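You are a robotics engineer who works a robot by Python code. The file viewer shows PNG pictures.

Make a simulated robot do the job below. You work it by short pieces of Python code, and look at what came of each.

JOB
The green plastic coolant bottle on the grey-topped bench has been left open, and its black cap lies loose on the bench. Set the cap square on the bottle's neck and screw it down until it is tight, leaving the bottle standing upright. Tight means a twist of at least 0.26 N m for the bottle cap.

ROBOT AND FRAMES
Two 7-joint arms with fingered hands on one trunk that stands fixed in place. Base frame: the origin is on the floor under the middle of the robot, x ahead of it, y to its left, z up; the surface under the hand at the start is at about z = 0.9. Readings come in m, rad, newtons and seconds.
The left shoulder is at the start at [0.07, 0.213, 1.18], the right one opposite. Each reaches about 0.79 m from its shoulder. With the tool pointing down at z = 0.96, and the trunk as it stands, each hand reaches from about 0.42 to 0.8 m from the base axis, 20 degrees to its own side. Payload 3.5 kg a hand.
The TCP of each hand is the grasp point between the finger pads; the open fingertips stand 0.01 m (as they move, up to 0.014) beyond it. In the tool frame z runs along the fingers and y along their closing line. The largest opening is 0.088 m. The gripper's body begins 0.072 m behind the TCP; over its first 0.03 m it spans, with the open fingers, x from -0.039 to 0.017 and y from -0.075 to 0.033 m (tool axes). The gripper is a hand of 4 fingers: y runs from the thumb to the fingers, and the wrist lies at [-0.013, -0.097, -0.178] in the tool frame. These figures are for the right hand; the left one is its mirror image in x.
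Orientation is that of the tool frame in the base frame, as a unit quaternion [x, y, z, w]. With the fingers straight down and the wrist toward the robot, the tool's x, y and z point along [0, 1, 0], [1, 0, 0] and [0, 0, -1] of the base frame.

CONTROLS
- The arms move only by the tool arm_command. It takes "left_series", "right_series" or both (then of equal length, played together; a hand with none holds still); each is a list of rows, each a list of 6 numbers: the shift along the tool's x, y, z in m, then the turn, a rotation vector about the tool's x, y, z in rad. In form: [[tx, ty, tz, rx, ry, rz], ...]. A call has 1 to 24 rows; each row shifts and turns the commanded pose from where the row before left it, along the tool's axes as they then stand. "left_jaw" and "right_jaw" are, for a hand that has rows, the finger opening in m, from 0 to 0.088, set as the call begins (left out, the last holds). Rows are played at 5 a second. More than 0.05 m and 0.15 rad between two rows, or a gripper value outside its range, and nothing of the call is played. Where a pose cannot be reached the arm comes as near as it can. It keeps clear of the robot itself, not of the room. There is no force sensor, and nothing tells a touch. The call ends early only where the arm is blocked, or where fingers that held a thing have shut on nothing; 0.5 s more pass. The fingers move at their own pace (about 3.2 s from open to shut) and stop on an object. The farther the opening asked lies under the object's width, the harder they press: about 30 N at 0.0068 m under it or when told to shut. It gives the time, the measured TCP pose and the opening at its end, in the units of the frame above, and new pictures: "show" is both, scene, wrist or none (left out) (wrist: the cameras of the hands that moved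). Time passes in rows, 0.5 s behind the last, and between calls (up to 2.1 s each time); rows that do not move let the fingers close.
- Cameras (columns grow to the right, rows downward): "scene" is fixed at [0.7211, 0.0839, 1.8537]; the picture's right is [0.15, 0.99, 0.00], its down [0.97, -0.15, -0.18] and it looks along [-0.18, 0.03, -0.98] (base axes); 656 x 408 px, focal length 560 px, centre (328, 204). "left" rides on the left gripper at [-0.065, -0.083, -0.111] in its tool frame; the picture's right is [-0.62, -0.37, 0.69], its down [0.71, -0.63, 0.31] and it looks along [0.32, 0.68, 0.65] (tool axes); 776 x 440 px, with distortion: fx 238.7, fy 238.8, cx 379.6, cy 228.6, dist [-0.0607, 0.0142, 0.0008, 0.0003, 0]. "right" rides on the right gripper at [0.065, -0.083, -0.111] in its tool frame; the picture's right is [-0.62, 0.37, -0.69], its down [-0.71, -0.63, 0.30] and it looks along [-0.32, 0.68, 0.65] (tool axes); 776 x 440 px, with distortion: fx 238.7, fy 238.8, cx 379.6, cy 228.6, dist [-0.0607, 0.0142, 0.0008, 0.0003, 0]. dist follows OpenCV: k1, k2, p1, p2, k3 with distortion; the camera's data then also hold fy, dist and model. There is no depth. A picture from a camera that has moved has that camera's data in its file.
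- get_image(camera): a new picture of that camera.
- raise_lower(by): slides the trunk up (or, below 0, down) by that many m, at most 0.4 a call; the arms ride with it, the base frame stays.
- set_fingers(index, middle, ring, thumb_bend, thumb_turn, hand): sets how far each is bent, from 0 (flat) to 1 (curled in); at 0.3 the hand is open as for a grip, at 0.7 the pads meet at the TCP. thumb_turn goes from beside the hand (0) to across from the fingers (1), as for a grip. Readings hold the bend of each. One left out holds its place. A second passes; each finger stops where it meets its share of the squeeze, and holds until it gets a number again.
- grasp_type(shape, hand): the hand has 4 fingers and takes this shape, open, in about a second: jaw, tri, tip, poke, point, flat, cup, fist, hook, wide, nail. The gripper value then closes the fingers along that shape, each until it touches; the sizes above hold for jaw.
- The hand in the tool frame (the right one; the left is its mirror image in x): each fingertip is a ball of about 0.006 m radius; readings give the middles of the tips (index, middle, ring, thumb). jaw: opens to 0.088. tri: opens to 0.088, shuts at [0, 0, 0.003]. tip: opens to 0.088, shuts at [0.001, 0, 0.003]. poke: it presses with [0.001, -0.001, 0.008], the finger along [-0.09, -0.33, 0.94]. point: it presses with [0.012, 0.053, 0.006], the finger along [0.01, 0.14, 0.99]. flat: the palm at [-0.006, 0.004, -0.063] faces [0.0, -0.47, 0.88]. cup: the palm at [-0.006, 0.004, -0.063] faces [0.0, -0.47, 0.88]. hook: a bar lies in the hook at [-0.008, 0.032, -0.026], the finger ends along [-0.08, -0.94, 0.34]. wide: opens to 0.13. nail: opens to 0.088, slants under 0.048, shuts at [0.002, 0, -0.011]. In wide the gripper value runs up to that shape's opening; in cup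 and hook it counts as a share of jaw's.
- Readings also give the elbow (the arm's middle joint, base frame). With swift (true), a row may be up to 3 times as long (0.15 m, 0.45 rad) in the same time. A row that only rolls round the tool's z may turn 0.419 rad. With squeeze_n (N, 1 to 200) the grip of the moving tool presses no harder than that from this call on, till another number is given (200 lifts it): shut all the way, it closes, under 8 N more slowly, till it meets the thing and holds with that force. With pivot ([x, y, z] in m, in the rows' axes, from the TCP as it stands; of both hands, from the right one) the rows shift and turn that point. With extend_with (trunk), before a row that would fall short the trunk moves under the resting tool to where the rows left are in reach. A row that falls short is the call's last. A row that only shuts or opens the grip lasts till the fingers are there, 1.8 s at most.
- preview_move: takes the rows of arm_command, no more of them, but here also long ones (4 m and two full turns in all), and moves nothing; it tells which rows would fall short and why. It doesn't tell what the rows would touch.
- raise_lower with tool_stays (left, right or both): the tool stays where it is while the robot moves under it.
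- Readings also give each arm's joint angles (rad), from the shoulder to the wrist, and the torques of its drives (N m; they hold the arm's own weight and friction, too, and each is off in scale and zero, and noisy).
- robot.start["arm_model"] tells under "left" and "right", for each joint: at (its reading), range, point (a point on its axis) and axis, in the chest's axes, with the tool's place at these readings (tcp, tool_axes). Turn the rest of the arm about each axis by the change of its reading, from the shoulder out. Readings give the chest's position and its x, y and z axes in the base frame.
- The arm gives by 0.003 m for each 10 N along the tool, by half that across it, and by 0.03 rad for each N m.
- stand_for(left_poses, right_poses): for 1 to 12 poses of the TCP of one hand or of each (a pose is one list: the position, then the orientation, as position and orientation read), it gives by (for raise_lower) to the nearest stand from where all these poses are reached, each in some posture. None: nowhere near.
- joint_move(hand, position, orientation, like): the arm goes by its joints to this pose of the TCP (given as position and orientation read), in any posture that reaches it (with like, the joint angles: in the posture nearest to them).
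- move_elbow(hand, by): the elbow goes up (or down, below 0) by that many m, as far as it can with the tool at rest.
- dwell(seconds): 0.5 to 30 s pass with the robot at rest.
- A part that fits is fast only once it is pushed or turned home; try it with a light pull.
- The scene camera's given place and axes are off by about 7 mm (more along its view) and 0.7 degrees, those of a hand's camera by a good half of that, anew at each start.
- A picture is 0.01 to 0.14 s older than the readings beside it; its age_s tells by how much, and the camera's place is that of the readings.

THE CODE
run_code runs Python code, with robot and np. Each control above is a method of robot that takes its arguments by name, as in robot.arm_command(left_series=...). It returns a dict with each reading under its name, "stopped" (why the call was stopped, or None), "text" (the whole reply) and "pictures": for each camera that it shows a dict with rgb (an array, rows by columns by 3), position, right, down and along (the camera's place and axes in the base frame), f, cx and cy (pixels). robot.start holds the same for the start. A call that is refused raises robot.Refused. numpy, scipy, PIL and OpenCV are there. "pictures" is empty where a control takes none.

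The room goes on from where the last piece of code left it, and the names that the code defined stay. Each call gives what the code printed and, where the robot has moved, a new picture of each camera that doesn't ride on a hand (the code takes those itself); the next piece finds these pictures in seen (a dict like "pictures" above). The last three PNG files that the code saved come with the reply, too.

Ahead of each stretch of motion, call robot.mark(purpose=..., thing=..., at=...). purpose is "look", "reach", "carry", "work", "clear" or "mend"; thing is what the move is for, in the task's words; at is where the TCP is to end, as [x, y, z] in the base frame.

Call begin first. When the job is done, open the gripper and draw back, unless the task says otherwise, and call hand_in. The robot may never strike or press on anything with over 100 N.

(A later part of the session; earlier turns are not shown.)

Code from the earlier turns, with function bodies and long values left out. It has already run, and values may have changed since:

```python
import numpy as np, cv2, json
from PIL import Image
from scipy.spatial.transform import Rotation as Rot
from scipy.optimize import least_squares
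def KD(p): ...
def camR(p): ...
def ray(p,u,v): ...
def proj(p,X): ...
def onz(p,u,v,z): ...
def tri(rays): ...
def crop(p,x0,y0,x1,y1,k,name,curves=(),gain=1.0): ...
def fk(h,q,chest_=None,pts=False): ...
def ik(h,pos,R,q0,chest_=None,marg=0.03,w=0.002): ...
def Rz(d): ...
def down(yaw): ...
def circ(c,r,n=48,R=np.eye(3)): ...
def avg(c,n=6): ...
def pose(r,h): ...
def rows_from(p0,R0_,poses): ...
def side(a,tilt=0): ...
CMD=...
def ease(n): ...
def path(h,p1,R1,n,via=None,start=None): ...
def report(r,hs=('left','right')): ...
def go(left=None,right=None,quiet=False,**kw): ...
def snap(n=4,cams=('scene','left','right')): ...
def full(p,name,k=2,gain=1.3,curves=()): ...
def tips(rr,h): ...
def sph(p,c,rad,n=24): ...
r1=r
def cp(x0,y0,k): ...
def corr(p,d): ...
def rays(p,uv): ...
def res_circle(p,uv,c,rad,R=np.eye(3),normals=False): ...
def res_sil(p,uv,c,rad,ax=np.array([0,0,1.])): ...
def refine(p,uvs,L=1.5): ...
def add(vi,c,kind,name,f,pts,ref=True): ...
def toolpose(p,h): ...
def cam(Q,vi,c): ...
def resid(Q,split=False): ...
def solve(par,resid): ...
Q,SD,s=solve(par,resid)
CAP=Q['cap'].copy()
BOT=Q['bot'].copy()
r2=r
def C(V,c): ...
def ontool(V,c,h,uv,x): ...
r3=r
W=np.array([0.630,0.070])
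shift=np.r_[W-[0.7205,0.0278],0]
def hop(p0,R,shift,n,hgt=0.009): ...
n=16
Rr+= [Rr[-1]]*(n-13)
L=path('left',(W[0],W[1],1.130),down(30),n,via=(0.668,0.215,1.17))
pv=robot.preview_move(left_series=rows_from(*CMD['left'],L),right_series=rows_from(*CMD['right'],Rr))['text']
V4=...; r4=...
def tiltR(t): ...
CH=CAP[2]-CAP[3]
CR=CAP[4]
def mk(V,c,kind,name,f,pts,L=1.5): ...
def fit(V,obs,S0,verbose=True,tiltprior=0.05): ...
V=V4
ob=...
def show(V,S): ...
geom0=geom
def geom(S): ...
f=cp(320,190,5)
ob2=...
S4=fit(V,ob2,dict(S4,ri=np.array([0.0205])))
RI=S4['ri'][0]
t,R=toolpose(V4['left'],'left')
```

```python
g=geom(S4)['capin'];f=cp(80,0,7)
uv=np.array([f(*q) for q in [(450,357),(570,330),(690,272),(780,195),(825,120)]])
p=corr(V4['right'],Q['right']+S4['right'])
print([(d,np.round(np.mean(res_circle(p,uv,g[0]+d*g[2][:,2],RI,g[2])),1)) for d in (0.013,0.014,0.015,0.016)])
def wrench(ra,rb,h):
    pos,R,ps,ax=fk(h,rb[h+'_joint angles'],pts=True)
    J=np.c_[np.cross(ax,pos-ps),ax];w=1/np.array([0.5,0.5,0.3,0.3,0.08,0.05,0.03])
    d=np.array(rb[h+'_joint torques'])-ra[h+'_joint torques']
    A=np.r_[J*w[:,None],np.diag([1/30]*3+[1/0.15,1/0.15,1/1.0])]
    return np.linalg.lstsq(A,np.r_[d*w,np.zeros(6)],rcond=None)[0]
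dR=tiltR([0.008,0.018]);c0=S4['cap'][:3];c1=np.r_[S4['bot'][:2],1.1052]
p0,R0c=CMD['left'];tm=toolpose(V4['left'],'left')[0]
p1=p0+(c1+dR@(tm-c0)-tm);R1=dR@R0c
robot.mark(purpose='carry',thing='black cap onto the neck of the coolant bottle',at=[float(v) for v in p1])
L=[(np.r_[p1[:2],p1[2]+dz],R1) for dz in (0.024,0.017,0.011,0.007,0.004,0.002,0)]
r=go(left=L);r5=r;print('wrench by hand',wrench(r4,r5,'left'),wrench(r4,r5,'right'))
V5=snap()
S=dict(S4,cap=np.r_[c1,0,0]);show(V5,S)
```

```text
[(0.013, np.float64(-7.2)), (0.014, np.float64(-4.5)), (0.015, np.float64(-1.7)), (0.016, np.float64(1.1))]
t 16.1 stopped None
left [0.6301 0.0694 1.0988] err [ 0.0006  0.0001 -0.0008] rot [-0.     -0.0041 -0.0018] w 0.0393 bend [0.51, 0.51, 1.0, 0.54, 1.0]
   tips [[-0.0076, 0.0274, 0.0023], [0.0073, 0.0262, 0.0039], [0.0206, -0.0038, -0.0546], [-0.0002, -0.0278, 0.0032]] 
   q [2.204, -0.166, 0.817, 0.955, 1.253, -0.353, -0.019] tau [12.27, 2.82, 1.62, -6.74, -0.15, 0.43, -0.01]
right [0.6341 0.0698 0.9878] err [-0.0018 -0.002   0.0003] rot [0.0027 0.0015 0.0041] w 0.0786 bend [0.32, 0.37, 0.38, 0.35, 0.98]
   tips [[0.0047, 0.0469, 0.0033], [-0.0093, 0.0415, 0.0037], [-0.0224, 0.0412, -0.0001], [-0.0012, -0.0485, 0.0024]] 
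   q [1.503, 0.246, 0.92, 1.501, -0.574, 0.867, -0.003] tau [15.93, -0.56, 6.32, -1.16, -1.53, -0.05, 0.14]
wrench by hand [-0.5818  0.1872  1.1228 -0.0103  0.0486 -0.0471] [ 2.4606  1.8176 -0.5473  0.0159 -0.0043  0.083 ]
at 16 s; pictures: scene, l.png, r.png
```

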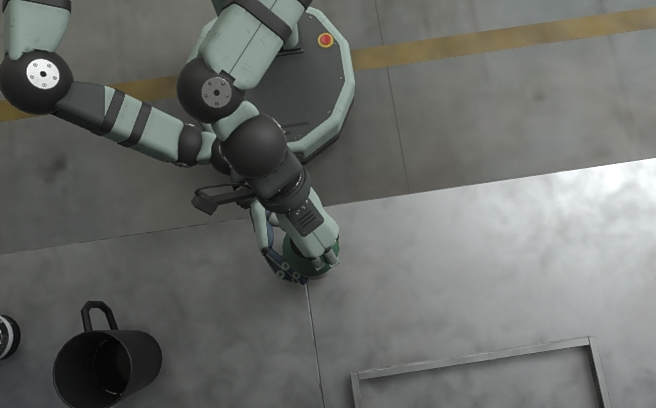

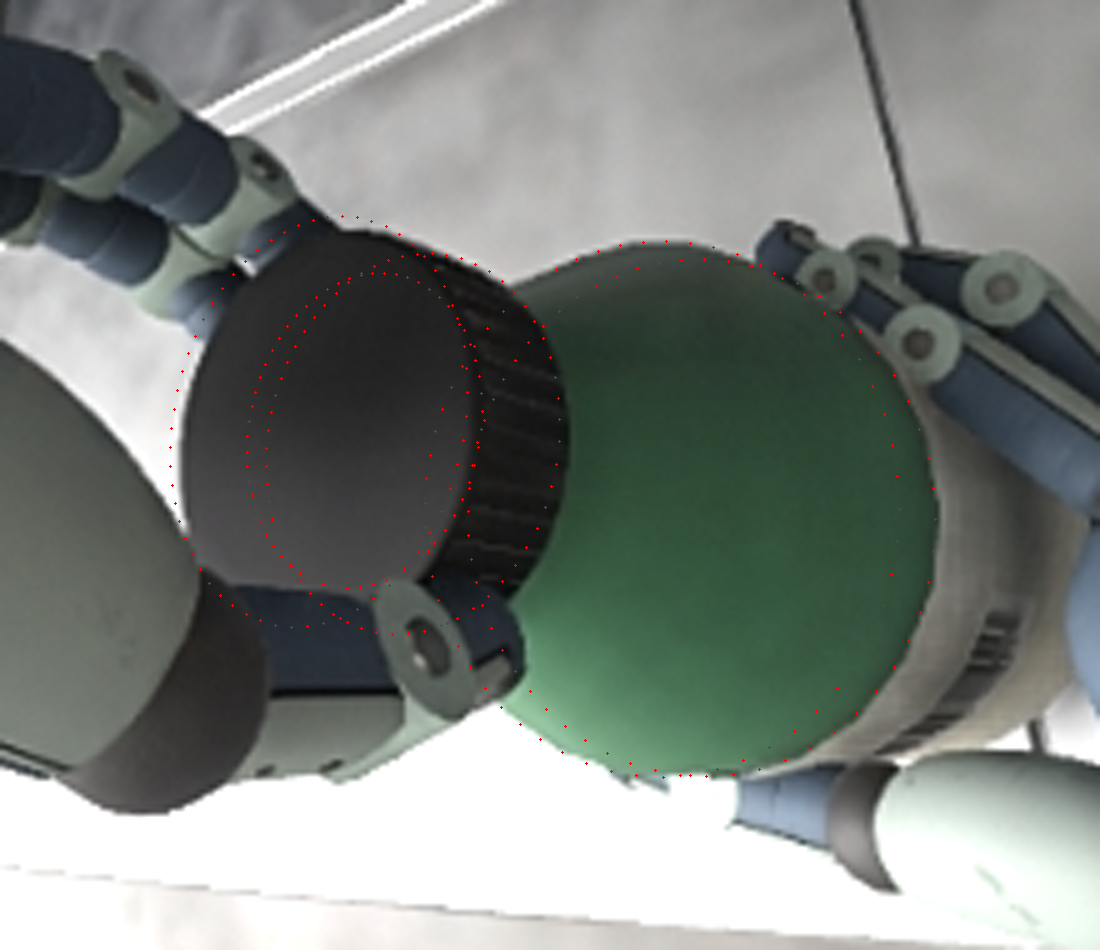

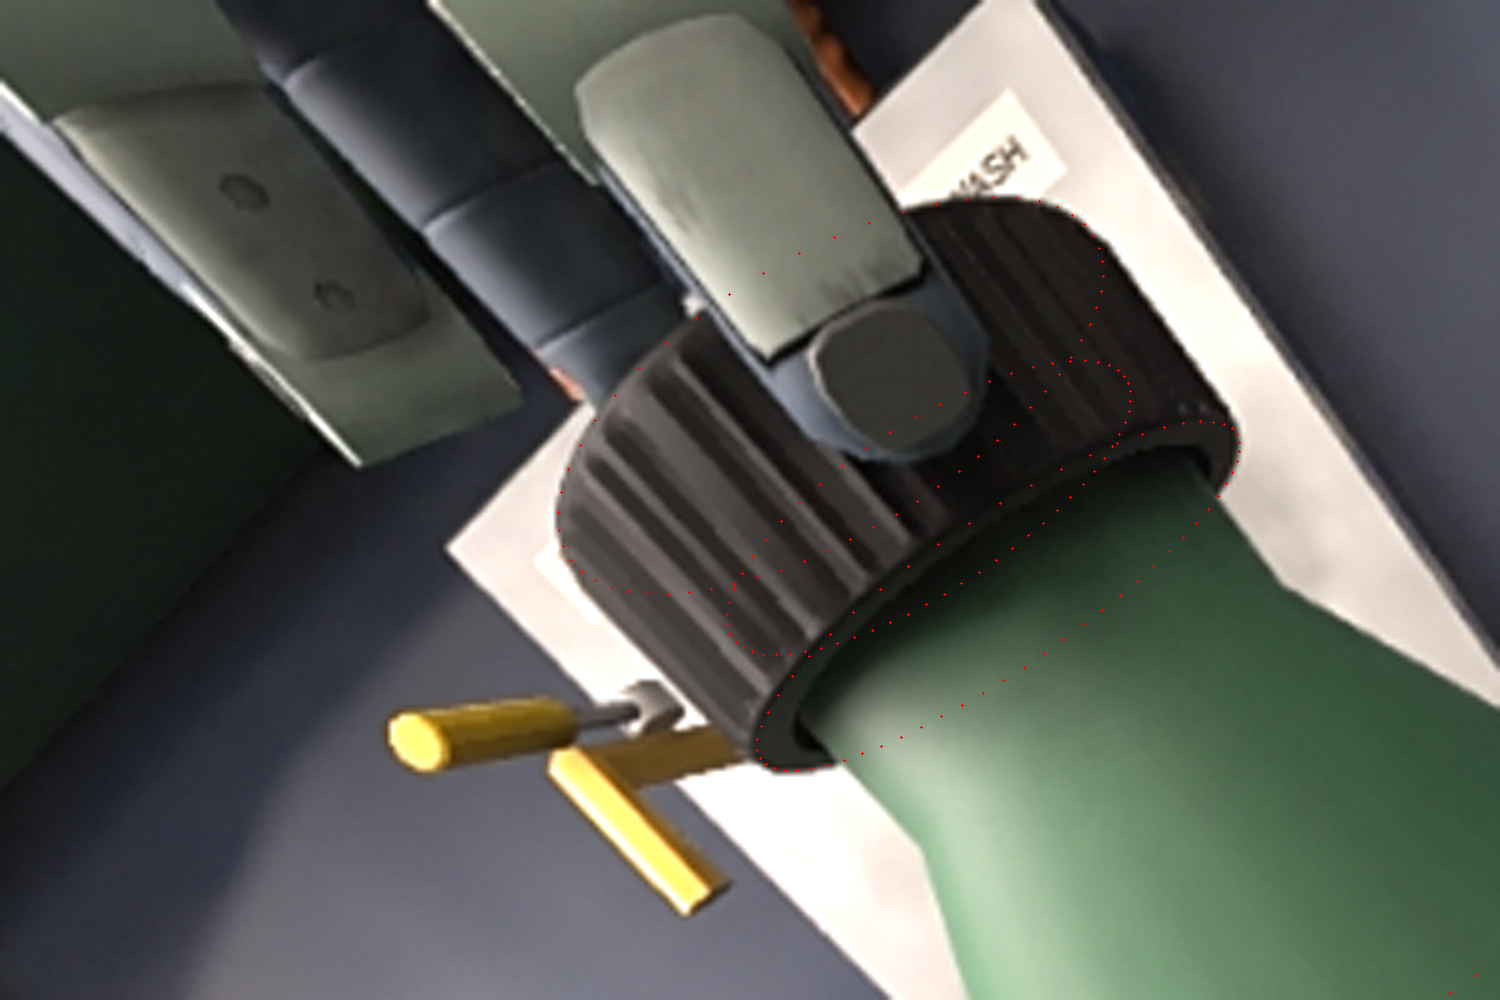

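```python
p1,R1=CMD['left']
L=[(p1-[0,0,dz],R1) for dz in (0.0017,0.0032,0.0045)]
r=go(left=L);r6=r;print('wrench by hand',wrench(r5,r6,'left'),wrench(r5,r6,'right'))
V6=snap()
S=dict(S4,cap=np.r_[c1-[0,0,0.0045],0,0]);show(V6,S)
print(toolpose(V5['left'],'left')[0],toolpose(V6['left'],'left')[0])
```

```text
t 17.2 stopped None
left [0.6285 0.0693 1.0951] err [-0.001 -0.    -0.   ] rot [-0.     -0.0041 -0.0018] w 0.0387 bend [0.51, 0.52, 1.0, 0.55, 1.0]
   tips [[-0.0076, 0.0263, 0.0029], [0.008, 0.0262, 0.0031], [0.0206, -0.0038, -0.0546], [-0.0003, -0.0269, 0.0019]] 
   q [2.203, -0.159, 0.822, 0.97, 1.25, -0.339, -0.009] tau [11.91, 2.36, 2.89, -4.94, -0.09, 0.0, 0.05]
right [0.6343 0.0697 0.9881] err [-0.0016 -0.0021  0.0006] rot [0.0033 0.0003 0.0049] w 0.0783 bend [0.32, 0.37, 0.38, 0.35, 0.98]
   tips [[0.0047, 0.0469, 0.0033], [-0.0093, 0.0415, 0.0037], [-0.0229, 0.0418, 0.0013], [-0.0009, -0.049, 0.0024]] 
   q [1.503, 0.246, 0.92, 1.501, -0.576, 0.866, -0.003] tau [15.27, -0.79, 5.79, -0.71, -1.44, -0.05, 0.05]
wrench by hand [-2.7271 -1.7346 -1.2469  0.1178 -0.1919  0.1166] [-2.458  -0.9385 -0.2438 -0.0575 -0.0645 -0.0931]
[0.6298 0.0683 1.0991] [0.6281 0.0681 1.0956]
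at 17 s; pictures: scene, l.png, r.png
```

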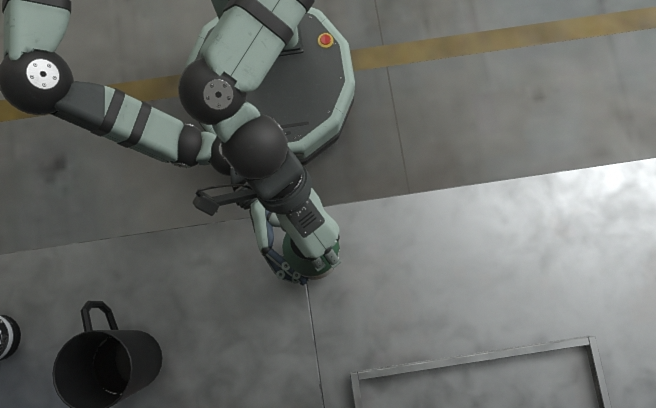

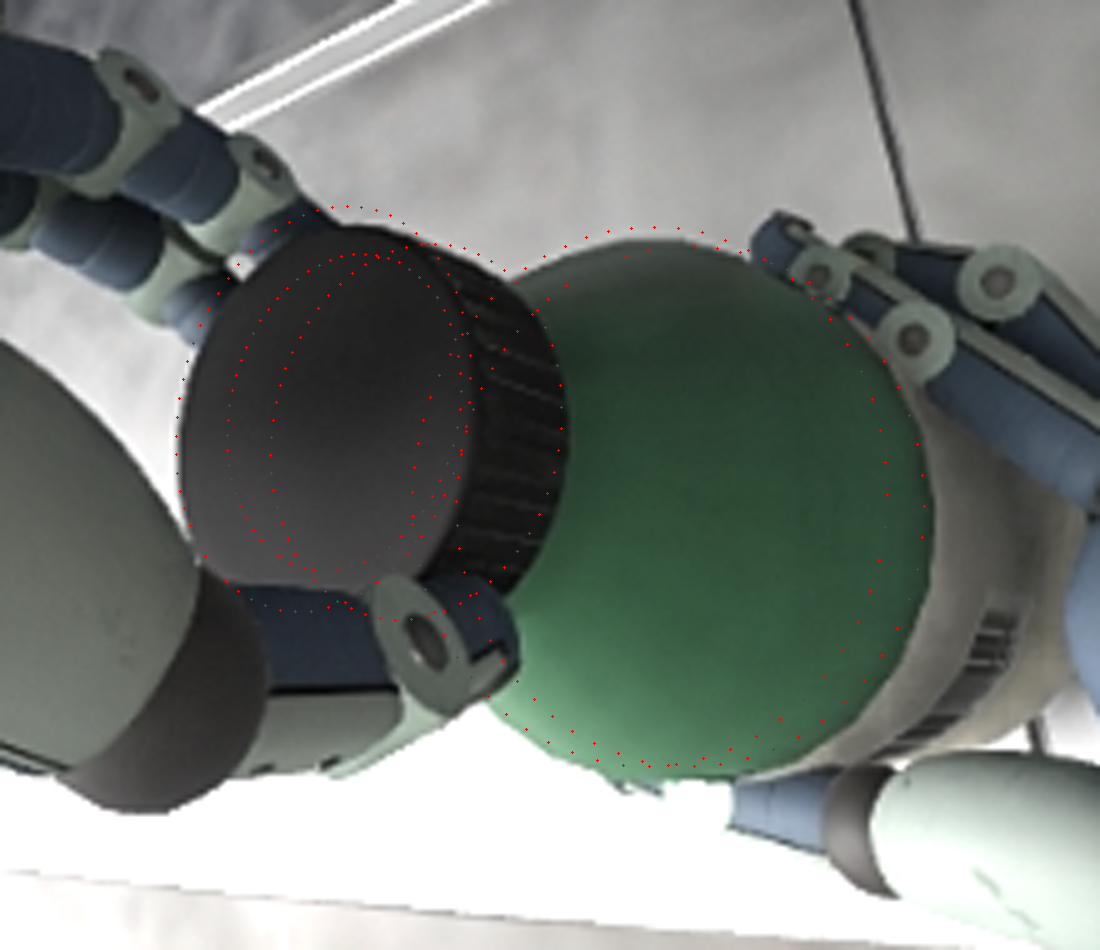

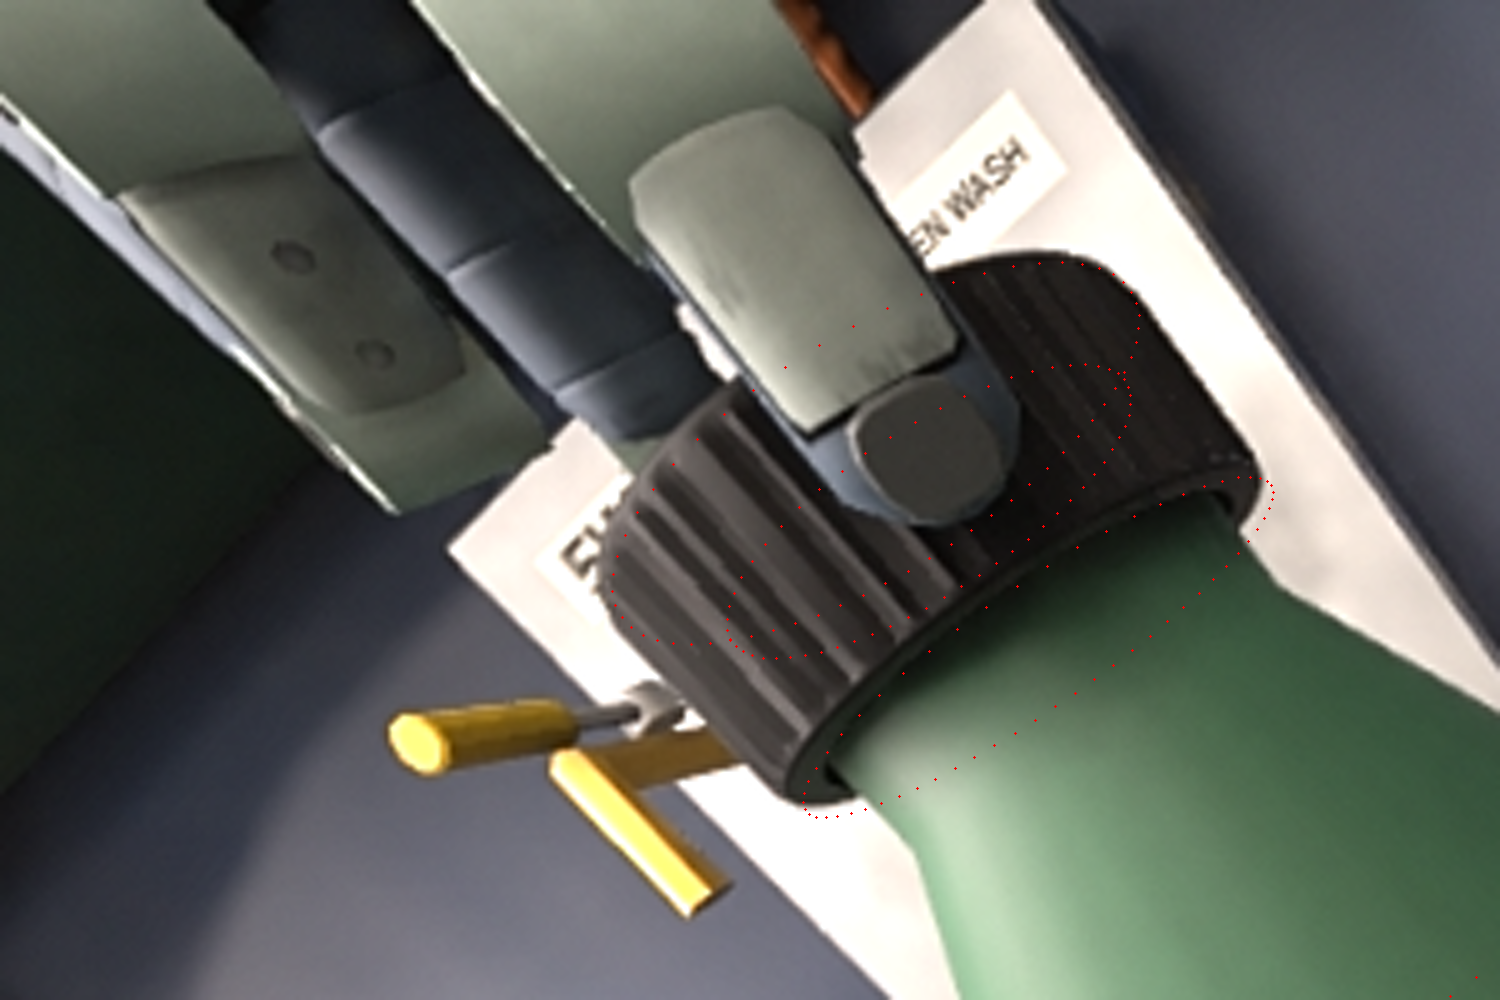

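```python
AX=np.array([0.6302,0.0689,0])
def trap(n):
    w=np.ones(n);w[0]=w[-1]=0.5;return np.cumsum(w)/w.sum()
def turn(deg,dz,n=None,start=None,step=8.2):
    p0,Ra=CMD['left'] if start is None else start
    n=n or int(np.ceil(abs(deg)/step))+1
    return [(AX+Rz(deg*s)@(p0-AX)+[0,0,dz*s],Rz(deg*s)@Ra) for s in trap(n)]
L=turn(-115,-0.0012)
pv=robot.preview_move(left_series=rows_from(*CMD['left'],L))['text'];print(pv)
if 'every row is in reach' in pv:
    robot.mark(purpose='work',thing='black cap: screw it clockwise onto the bottle',at=[float(v) for v in L[-1][0]])
    r=go(left=L);r7=r;print(wrench(r5,r7,'right'))
    V7=snap();show(V7,S)
```

```text
every row is in reach
left fingertips at the last pose, as now bent (base frame): [[0.625, 0.042, 1.09], [0.641, 0.044, 1.09], [0.65, 0.074, 1.149], [0.628, 0.096, 1.092]]
t 20.9 stopped None
left [0.6299 0.0703 1.0945] err [-0.001   0.001   0.0006] rot [ 0.002  -0.0065 -0.0033] w 0.0376 bend [0.51, 0.52, 1.0, 0.58, 1.0]
   tips [[-0.0073, 0.0258, 0.004], [0.008, 0.0262, 0.0031], [0.0206, -0.0038, -0.0546], [0.0007, -0.0265, 0.0019]] 
   q [2.056, 0.147, 0.675, 0.78, 0.138, -1.196, -1.459] tau [12.3, 0.02, 2.92, -4.03, -0.49, -0.48, 0.06]
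right [0.6336 0.0702 0.988 ] err [-0.0023 -0.0016  0.0005] rot [ 0.0028 -0.0017  0.003 ] w 0.085 bend [0.32, 0.37, 0.38, 0.34, 0.98]
   tips [[0.003, 0.0471, 0.0029], [-0.0093, 0.0415, 0.0037], [-0.023, 0.0422, 0.0007], [-0.0006, -0.0504, 0.0008]] 
   q [1.504, 0.246, 0.916, 1.503, -0.578, 0.869, -0.007] tau [15.19, -0.81, 6.19, -1.22, -1.65, -0.03, 0.13]
[-1.0726 -0.4337  0.1373  0.0221 -0.0774 -0.0543]
at 21 s; pictures: scene, l.png, r.png
```

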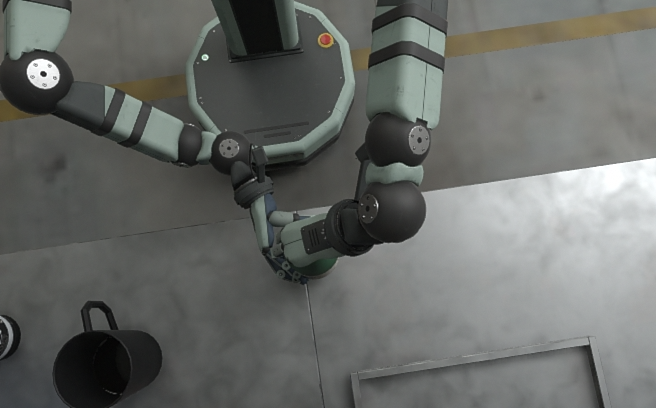

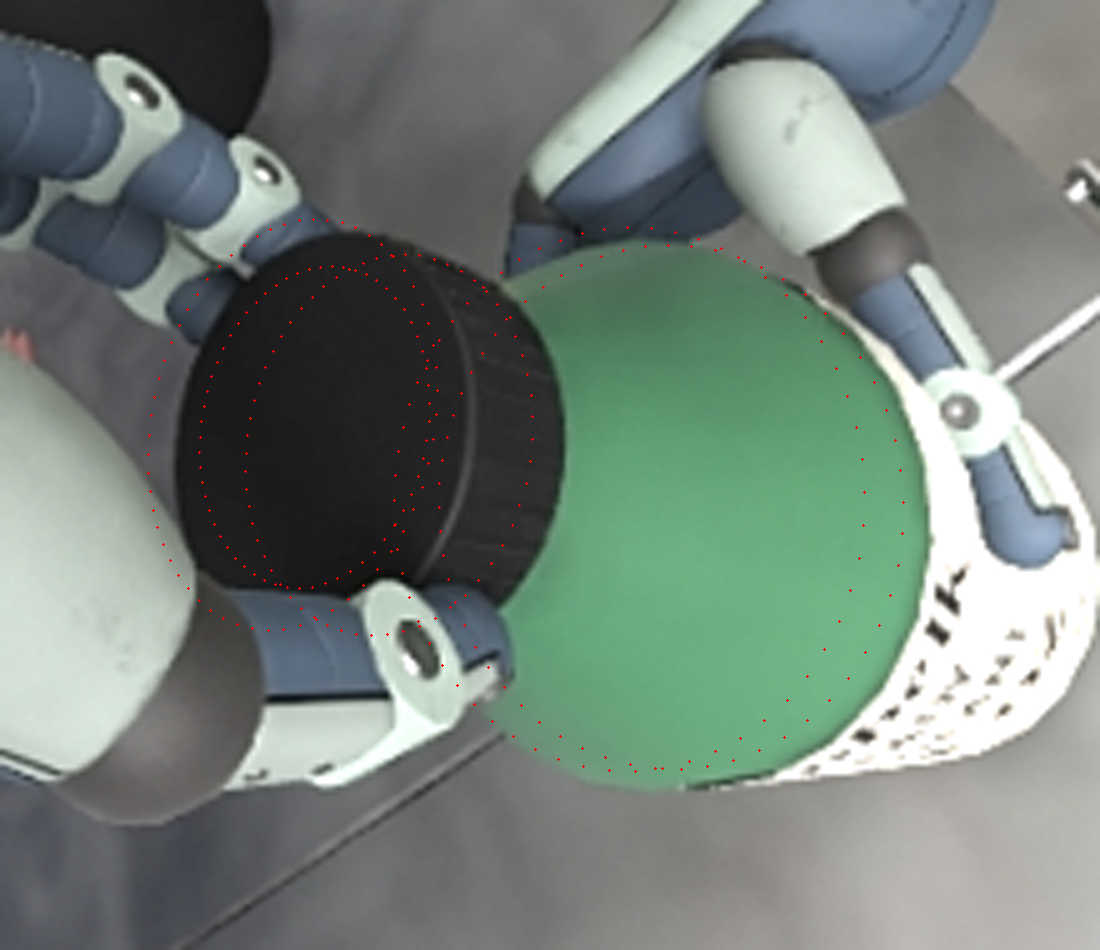

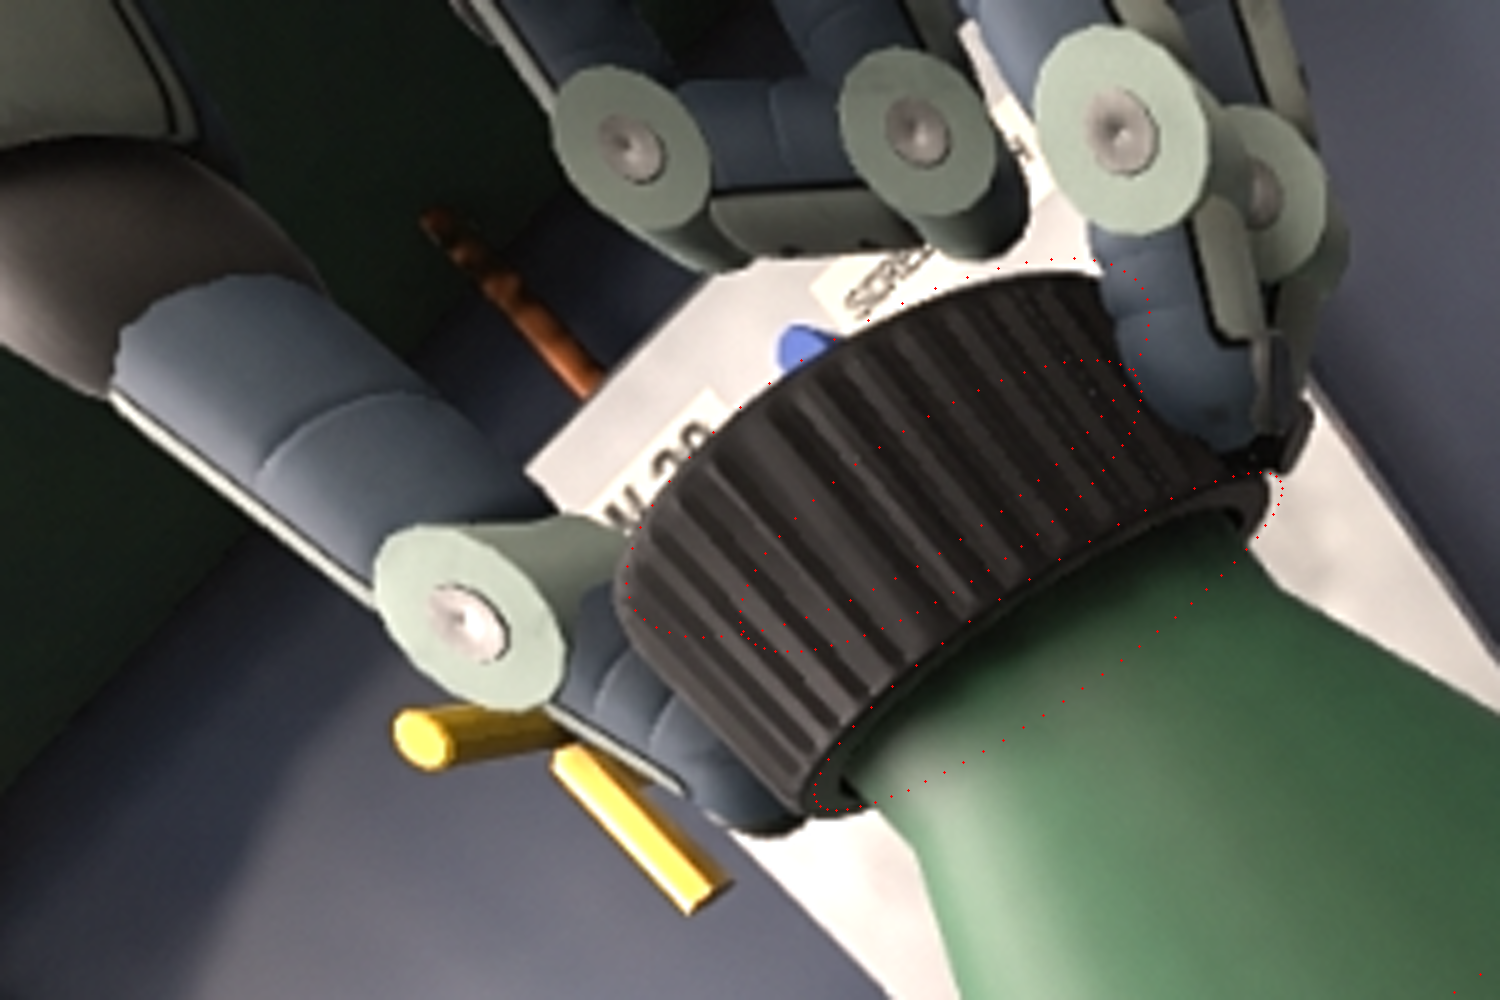

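```python
pref=corr(V4['right'],Q['right']+S4['right']);Gb=geom(S4);Mc,_,Rb=Gb['mouth']
f5=cp(40,0,5)
def depth(V,d0):
    out=[]
    for side_,pts in (('L',[(810,803),(830,803)]),('R',[(1257,490),(1250,512)])):
        Cc=proj(pref,circ(Mc+Rb[:,2]*(0.0062-CH),CR,180,Rb));idx=[np.argmin(((Cc-f5(*q))**2).sum(1)) for q in pts]
        uv=proj(pref,circ(Mc+Rb[:,2]*(d0-CH),CR,180,Rb))[idx]
        uv=refine(V['right'],uv,2.5)
        s=least_squares(lambda d:res_circle(pref,uv,Mc+Rb[:,2]*(d[0]-CH),CR,Rb),[d0],x_scale=0.001)
        out.append(s.x[0]*1000)
    cone=refine(V['right'],np.array([f5(1400,652),f5(955,950)]),2)
    a=V4['right']['rgb'][325:360,400:445].mean(2).astype(np.float32);b=V['right']['rgb'][325:360,400:445].mean(2).astype(np.float32)
    print('cap top over mouth mm',np.round(out,2),round(np.mean(out),2),'cone',cone.ravel())
depth(V5,0.009);depth(V6,0.0062);depth(V7,0.005)
ims=[crop(V['right'],300,290,500,420,4,'t.png',gain=1.2) for V in (V4,V7)]
Image.fromarray(np.concatenate(ims,1)).save('t.png')
```

```text
cap top over mouth mm [8.77 9.5 ] 9.14 cone [319.63   129.9469 230.0054 189.7866]
cap top over mouth mm [5.24 6.19] 5.72 cone [319.3332 130.5486 228.9318 190.1711]
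cap top over mouth mm [4.01 4.93] 4.47 cone [319.1709 130.6593 228.9442 189.9355]
at 21 s; pictures: t.png
```

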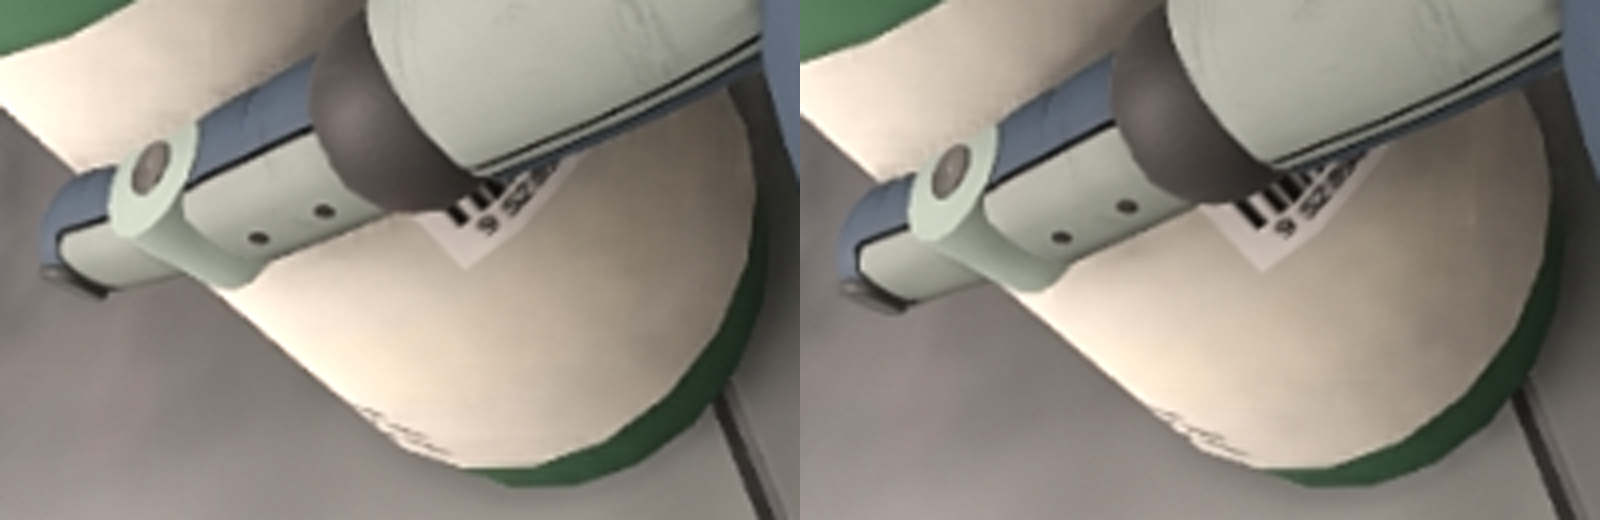

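```python
def back(yaw0,yaw1,z):
    p0,Ra=CMD['left'];n=int(np.ceil(abs(yaw1-yaw0)/8.2))+1
    e0=Rot.from_matrix(down(yaw0).T@Ra).as_rotvec();out=[]
    p1=np.r_[AX[:2],z]+down(yaw1)@np.array([0.0005,0,0])
    for s in trap(n): out.append((p0+(p1-p0)*s,down(yaw0+(yaw1-yaw0)*s)@Rot.from_rotvec(e0*(1-s)).as_matrix()))
    return out
L=[CMD['left']]*3+back(-85,30,1.0948)
robot.mark(purpose='reach',thing='black cap: take a new grip for the next turn',at=[float(v) for v in L[-1][0]])
r8=go(left=L,left_jaw=0.062)
V8=snap();depth(V8,0.0045)
if not r8['stopped']:
    L=[CMD['left']]*4+turn(-115,-0.0013)
    robot.mark(purpose='work',thing='black cap: screw it clockwise onto the bottle',at=[float(v) for v in L[-1][0]])
    r9=go(left=L,left_jaw=0.0,squeeze_n=20);print(wrench(r7,r9,'left'),wrench(r5,r9,'right'))
    V9=snap();depth(V9,0.0033)
def pair(Va,Vb):
    a=[crop(V['left'],320,190,500,360,4,'t.png',gain=2.2) for V in (Va,Vb)]
    Image.fromarray(np.concatenate(a,1)).save('l.png')
    a=[crop(V['right'],130,10,330,200,4,'t.png',gain=1.6) for V in (Va,Vb)]
    Image.fromarray(np.concatenate(a,1)).save('r.png')
    a=[crop(V['right'],300,290,500,420,4,'t.png',gain=1.2) for V in (Va,Vb)]
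    Image.fromarray(np.concatenate(a,1)).save('t.png')
pair(V8,V9)
```

```text
t 26.2 stopped None
left [0.6293 0.07   1.0957] err [-0.0007  0.0007  0.0009] rot [ 0.001   0.0017 -0.0045] w 0.0624 bend [0.41, 0.42, 0.95, 0.42, 0.99]
   tips [[-0.0065, 0.037, 0.0026], [0.0076, 0.0368, 0.0034], [0.0213, -0.0061, -0.0483], [-0.0001, -0.0381, 0.0023]] 
   q [2.215, -0.15, 0.81, 1.012, 1.22, -0.332, 0.03] tau [11.96, 2.78, 1.81, -6.03, -0.14, 0.48, 0.01]
right [0.634  0.0702 0.9878] err [-0.0019 -0.0016  0.0003] rot [0.0025 0.0014 0.0017] w 0.0849 bend [0.31, 0.37, 0.38, 0.34, 0.98]
   tips [[0.0048, 0.0479, 0.0028], [-0.0093, 0.0415, 0.0037], [-0.023, 0.0422, 0.0007], [-0.0006, -0.0504, 0.0008]] 
   q [1.499, 0.244, 0.918, 1.496, -0.578, 0.866, -0.003] tau [16.01, 0.49, 5.89, -0.9, -1.6, 0.08, 0.05]
cap top over mouth mm [3.69 4.98] 4.34 cone [319.1067 131.2133 228.9119 190.0605]
t 31.7 stopped None
left [0.6307 0.0699 1.0927] err [ 0.      0.001  -0.0008] rot [ 0.0061 -0.0017 -0.0092] w 0.038 bend [0.51, 0.51, 1.0, 0.55, 1.0]
   tips [[-0.0077, 0.027, 0.0036], [0.0064, 0.027, 0.0027], [0.0209, -0.0043, -0.0551], [0.0001, -0.0271, 0.0025]] 
   q [2.032, 0.14, 0.684, 0.738, 0.133, -1.232, -1.452] tau [13.05, -0.68, 3.63, -5.04, -1.02, -0.22, 0.0]
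right [0.6339 0.0697 0.988 ] err [-0.002  -0.0021  0.0005] rot [0.0033 0.0001 0.001 ] w 0.0849 bend [0.31, 0.37, 0.38, 0.34, 0.98]
   tips [[0.0048, 0.0479, 0.0028], [-0.0093, 0.0415, 0.0037], [-0.0243, 0.0412, 0.0009], [-0.0006, -0.0504, 0.0008]] 
   q [1.501, 0.246, 0.916, 1.501, -0.578, 0.869, -0.005] tau [14.84, -1.64, 6.24, -0.7, -1.39, -0.36, 0.08]
[ 1.7927 -1.8424  2.2004 -0.0328  0.0599 -0.119 ] [-0.4238  1.7138 -0.8847  0.0043 -0.046  -0.0367]
cap top over mouth mm [3.04 3.5 ] 3.27 cone [319.3376 130.5475 228.9373 189.8783]
at 32 s; pictures: scene, l.png, r.png, t.png
```

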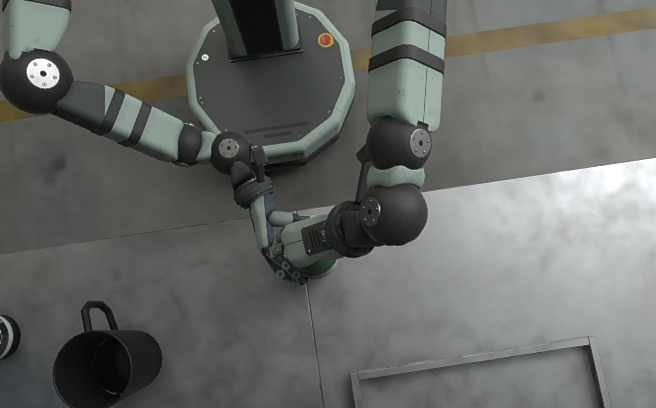

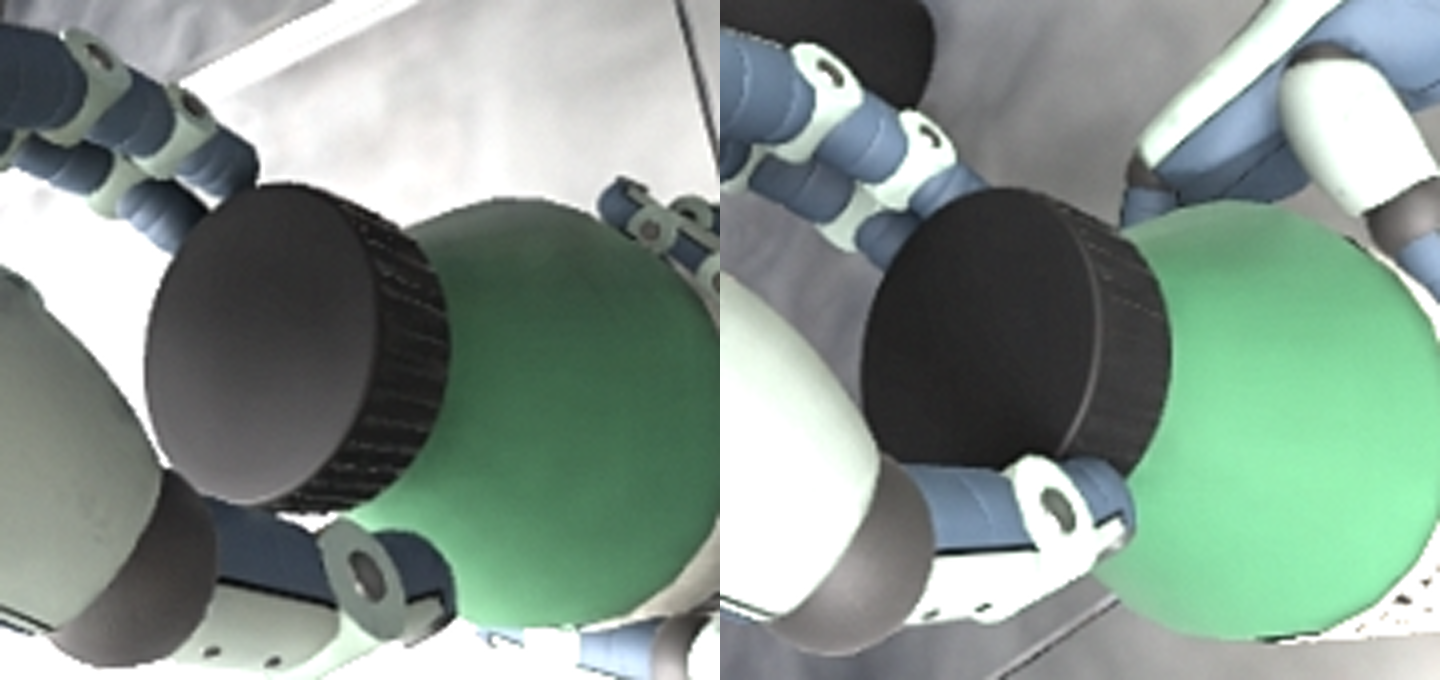

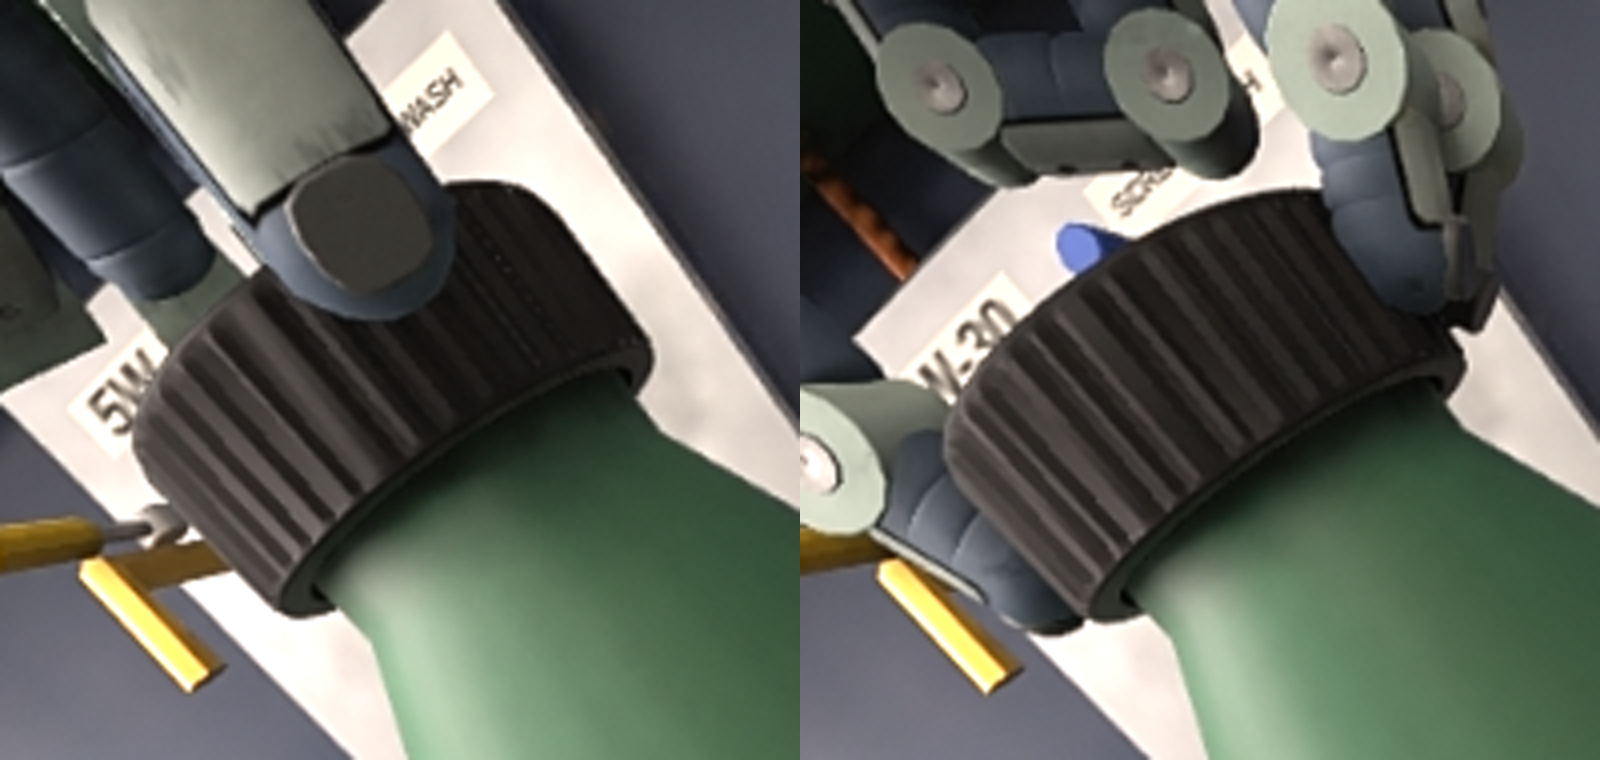

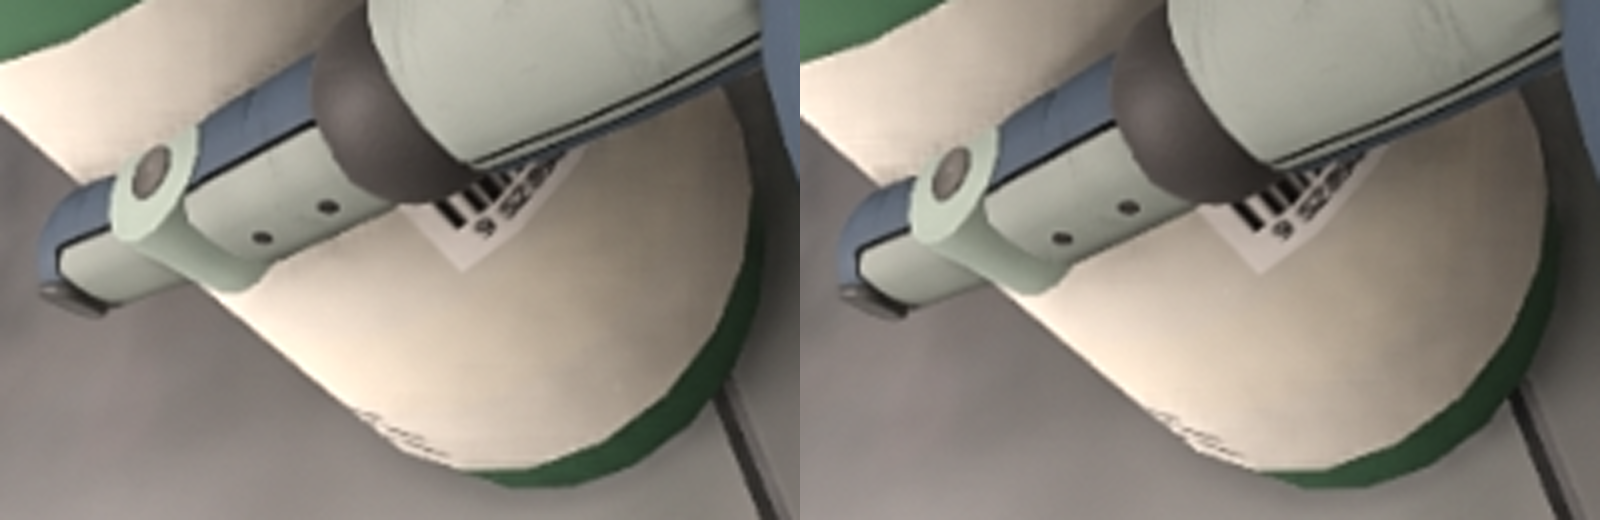

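```python
def greg(h,q):
    pos,R,ps,ax=fk(h,q,pts=True);g=np.array([0,0,9.81]);cols=[]
    for c,upto in (((ps[1]+ps[3])/2,3),(ps[3],3),((ps[3]+ps[4])/2,4),(ps[5],5),(ps[6],7)):
        cols.append([ax[i]@np.cross(c-ps[i],g) if i<upto else 0 for i in range(7)])
    for k in range(3): cols.append([ax[i]@np.cross(0.05*R[:,k],g) for i in range(7)])
    return np.c_[np.array(cols).T,np.diag([0.5,0.5,0.3,0.3,0.1,0.1,0.05])]
SIG=np.array([0.45,0.45,0.45,0.5,0.15,0.15,0.03])
free=[robot.start,r1,r2,r3,r4,r5,r7,r8,r9]
A=np.concatenate([greg('left',x['left_joint angles'])/SIG[:,None] for x in free]);b=np.concatenate([np.array(x['left_joint torques'])/SIG for x in free])
th=np.linalg.lstsq(np.r_[A,np.eye(A.shape[1])],np.r_[b,np.zeros(A.shape[1])],rcond=None)[0];print(th)
def twist(x):
    q=x['left_joint angles'];pos,R,ps,ax=fk('left',q,pts=True);J=np.c_[np.cross(ax,pos-ps),ax]
    d=np.array(x['left_joint torques'])-greg('left',q)@th
    return np.linalg.lstsq(np.r_[J/SIG[:,None],np.diag([1/10]*3+[1/0.07,1/0.07,1/2.])],np.r_[d/SIG,np.zeros(6)],rcond=None)[0],d
for x in free: print(*twist(x))
L=[CMD['left']]*3+back(-85,30,1.0938)
robot.mark(purpose='reach',thing='black cap: take a new grip for the next turn',at=[float(v) for v in L[-1][0]])
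r10=go(left=L,left_jaw=0.062);print(*twist(r10))
V10=snap();depth(V10,0.0033)
yaw=30
if not r10['stopped']:
    robot.mark(purpose='work',thing='black cap: screw it clockwise until tight',at=[float(AX[0]),float(AX[1]),1.0926])
    for i,d in enumerate((46,23,23,23)):
        L=turn(-d,-0.0038*d/360)
        r=go(left=[CMD['left']]*4+L,left_jaw=0.0,squeeze_n=20) if i==0 else go(left=L)
        yaw-=d;w,dd=twist(r);print('YAW',yaw,'wrench',w,dd)
        V=snap(2,('left','right'));depth(V,0.0027)
        if r['stopped'] or w[5]<-0.2: break
    pair(V10,V)
```

```text
[-0.1027 -0.2061  2.1689  0.5255  0.7648 -0.3804  0.7219 -0.2649 -1.4769
 -0.374   0.2537 -2.0788  0.0558 -1.1827 -1.6544]
[ 0.6469  0.0576 -0.3499  0.009   0.011   0.0071] [-0.6245 -0.4033  0.1642 -0.7136  0.045   0.0462 -0.    ]
[-0.9343  0.6761  1.3048 -0.0058  0.0032  0.046 ] [ 0.4635  0.4944  0.1772 -0.427   0.1863  0.0156  0.0201]
[-1.2343  0.6268  2.0377 -0.0056 -0.0013  0.0285] [ 0.8552  0.5511  0.2191 -0.1552  0.1156  0.0469  0.0105]
[-0.7631  0.6527  1.4981 -0.0107  0.0024 -0.0007] [ 0.6183  0.5639  0.1394 -0.379   0.0853  0.0275 -0.01  ]
[ 0.2427 -0.1559  0.1076 -0.0089  0.0063  0.0098] [-0.0225  0.0809  0.0614 -0.4527 -0.0614 -0.0231  0.0194]
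[ 0.1922  0.181   0.452  -0.0127  0.0151 -0.0573] [ 0.1029  0.0566 -0.2861 -1.1037 -0.0496 -0.0499 -0.0425]
[-1.5625 -0.2405 -2.3367  0.0026 -0.004  -0.0085] [-1.2466 -0.4267 -0.4358  1.4603  0.1503 -0.2929  0.0231]
[ 0.461   0.0846 -0.2522 -0.0055  0.0066 -0.0338] [-0.1398  0.0246 -0.2195 -0.3704 -0.0741 -0.0091 -0.0197]
[ 0.0588 -2.3261 -0.8397 -0.0056  0.0036 -0.0733] [-0.6047 -1.0931  0.3513  0.409  -0.3849 -0.0273 -0.0306]
t 36.9 stopped None
left [0.6296 0.0691 1.0935] err [-0.0003 -0.0002 -0.0003] rot [ 0.0017 -0.001  -0.0028] w 0.0625 bend [0.41, 0.42, 0.95, 0.42, 0.99]
   tips [[-0.0072, 0.0379, 0.0034], [0.0065, 0.037, 0.0027], [0.0211, -0.0062, -0.0461], [-0.0001, -0.0383, 0.002]] 
   q [2.211, -0.15, 0.813, 1.007, 1.223, -0.328, 0.026] tau [12.1, 2.35, 1.73, -6.46, 0.02, 0.37, -0.01]
right [0.634  0.0704 0.9879] err [-0.0019 -0.0014  0.0004] rot [0.0014 0.0007 0.003 ] w 0.0856 bend [0.32, 0.37, 0.38, 0.35, 0.98]
   tips [[0.0043, 0.0467, 0.0037], [-0.0098, 0.0423, 0.0035], [-0.0233, 0.0424, 0.0012], [0.0002, -0.0493, 0.0011]] 
   q [1.503, 0.244, 0.918, 1.499, -0.576, 0.867, -0.005] tau [15.5, 0.68, 5.82, -1.13, -1.56, 0.17, 0.18]
[-0.5572  0.1316  0.2948  0.004   0.0076 -0.0248] [-0.0183 -0.3901 -0.3088 -0.8153  0.0906 -0.1187 -0.0399]
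cap top over mouth mm [3.07 3.18] 3.13 cone [319.4118 130.312  229.7916 189.8314]
t 40.5 stopped None
left [0.6299 0.0699 1.0931] err [-0.0004  0.0005 -0.0002] rot [ 0.002  -0.006   0.0083] w 0.0386 bend [0.5, 0.52, 1.0, 0.55, 0.98]
   tips [[-0.0059, 0.0283, 0.0033], [0.0082, 0.0262, 0.003], [0.0215, -0.003, -0.0551], [-0.005, -0.0257, 0.0019]] 
   q [2.265, 0.209, 0.866, 1.344, 0.747, -0.258, -0.572] tau [11.03, 0.1, 5.39, -3.25, -1.16, -0.38, -0.31]
right [0.6332 0.0702 0.9902] err [-0.0027 -0.0016  0.0027] rot [ 0.0023  0.0009 -0.0085] w 0.0769 bend [0.35, 0.37, 0.37, 0.35, 0.98]
   tips [[0.0052, 0.0442, 0.0033], [-0.009, 0.0418, 0.0046], [-0.0233, 0.0424, 0.0012], [-0.0005, -0.0479, 0.0011]] 
   q [1.503, 0.244, 0.92, 1.503, -0.574, 0.881, -0.007] tau [14.45, -1.35, 6.05, -0.97, -1.18, -0.32, 0.14]
YAW -16 wrench [-2.3194 -1.5743 -1.4354  0.0047 -0.0096 -0.4689] [-0.9035 -1.2574  0.8712  2.0862 -0.462  -0.6909 -0.3423]
cap top over mouth mm [3.5  2.78] 3.14 cone [320.5763 128.7738 230.7485 189.5557]
at 40 s; pictures: scene, l.png, r.png, t.png
```

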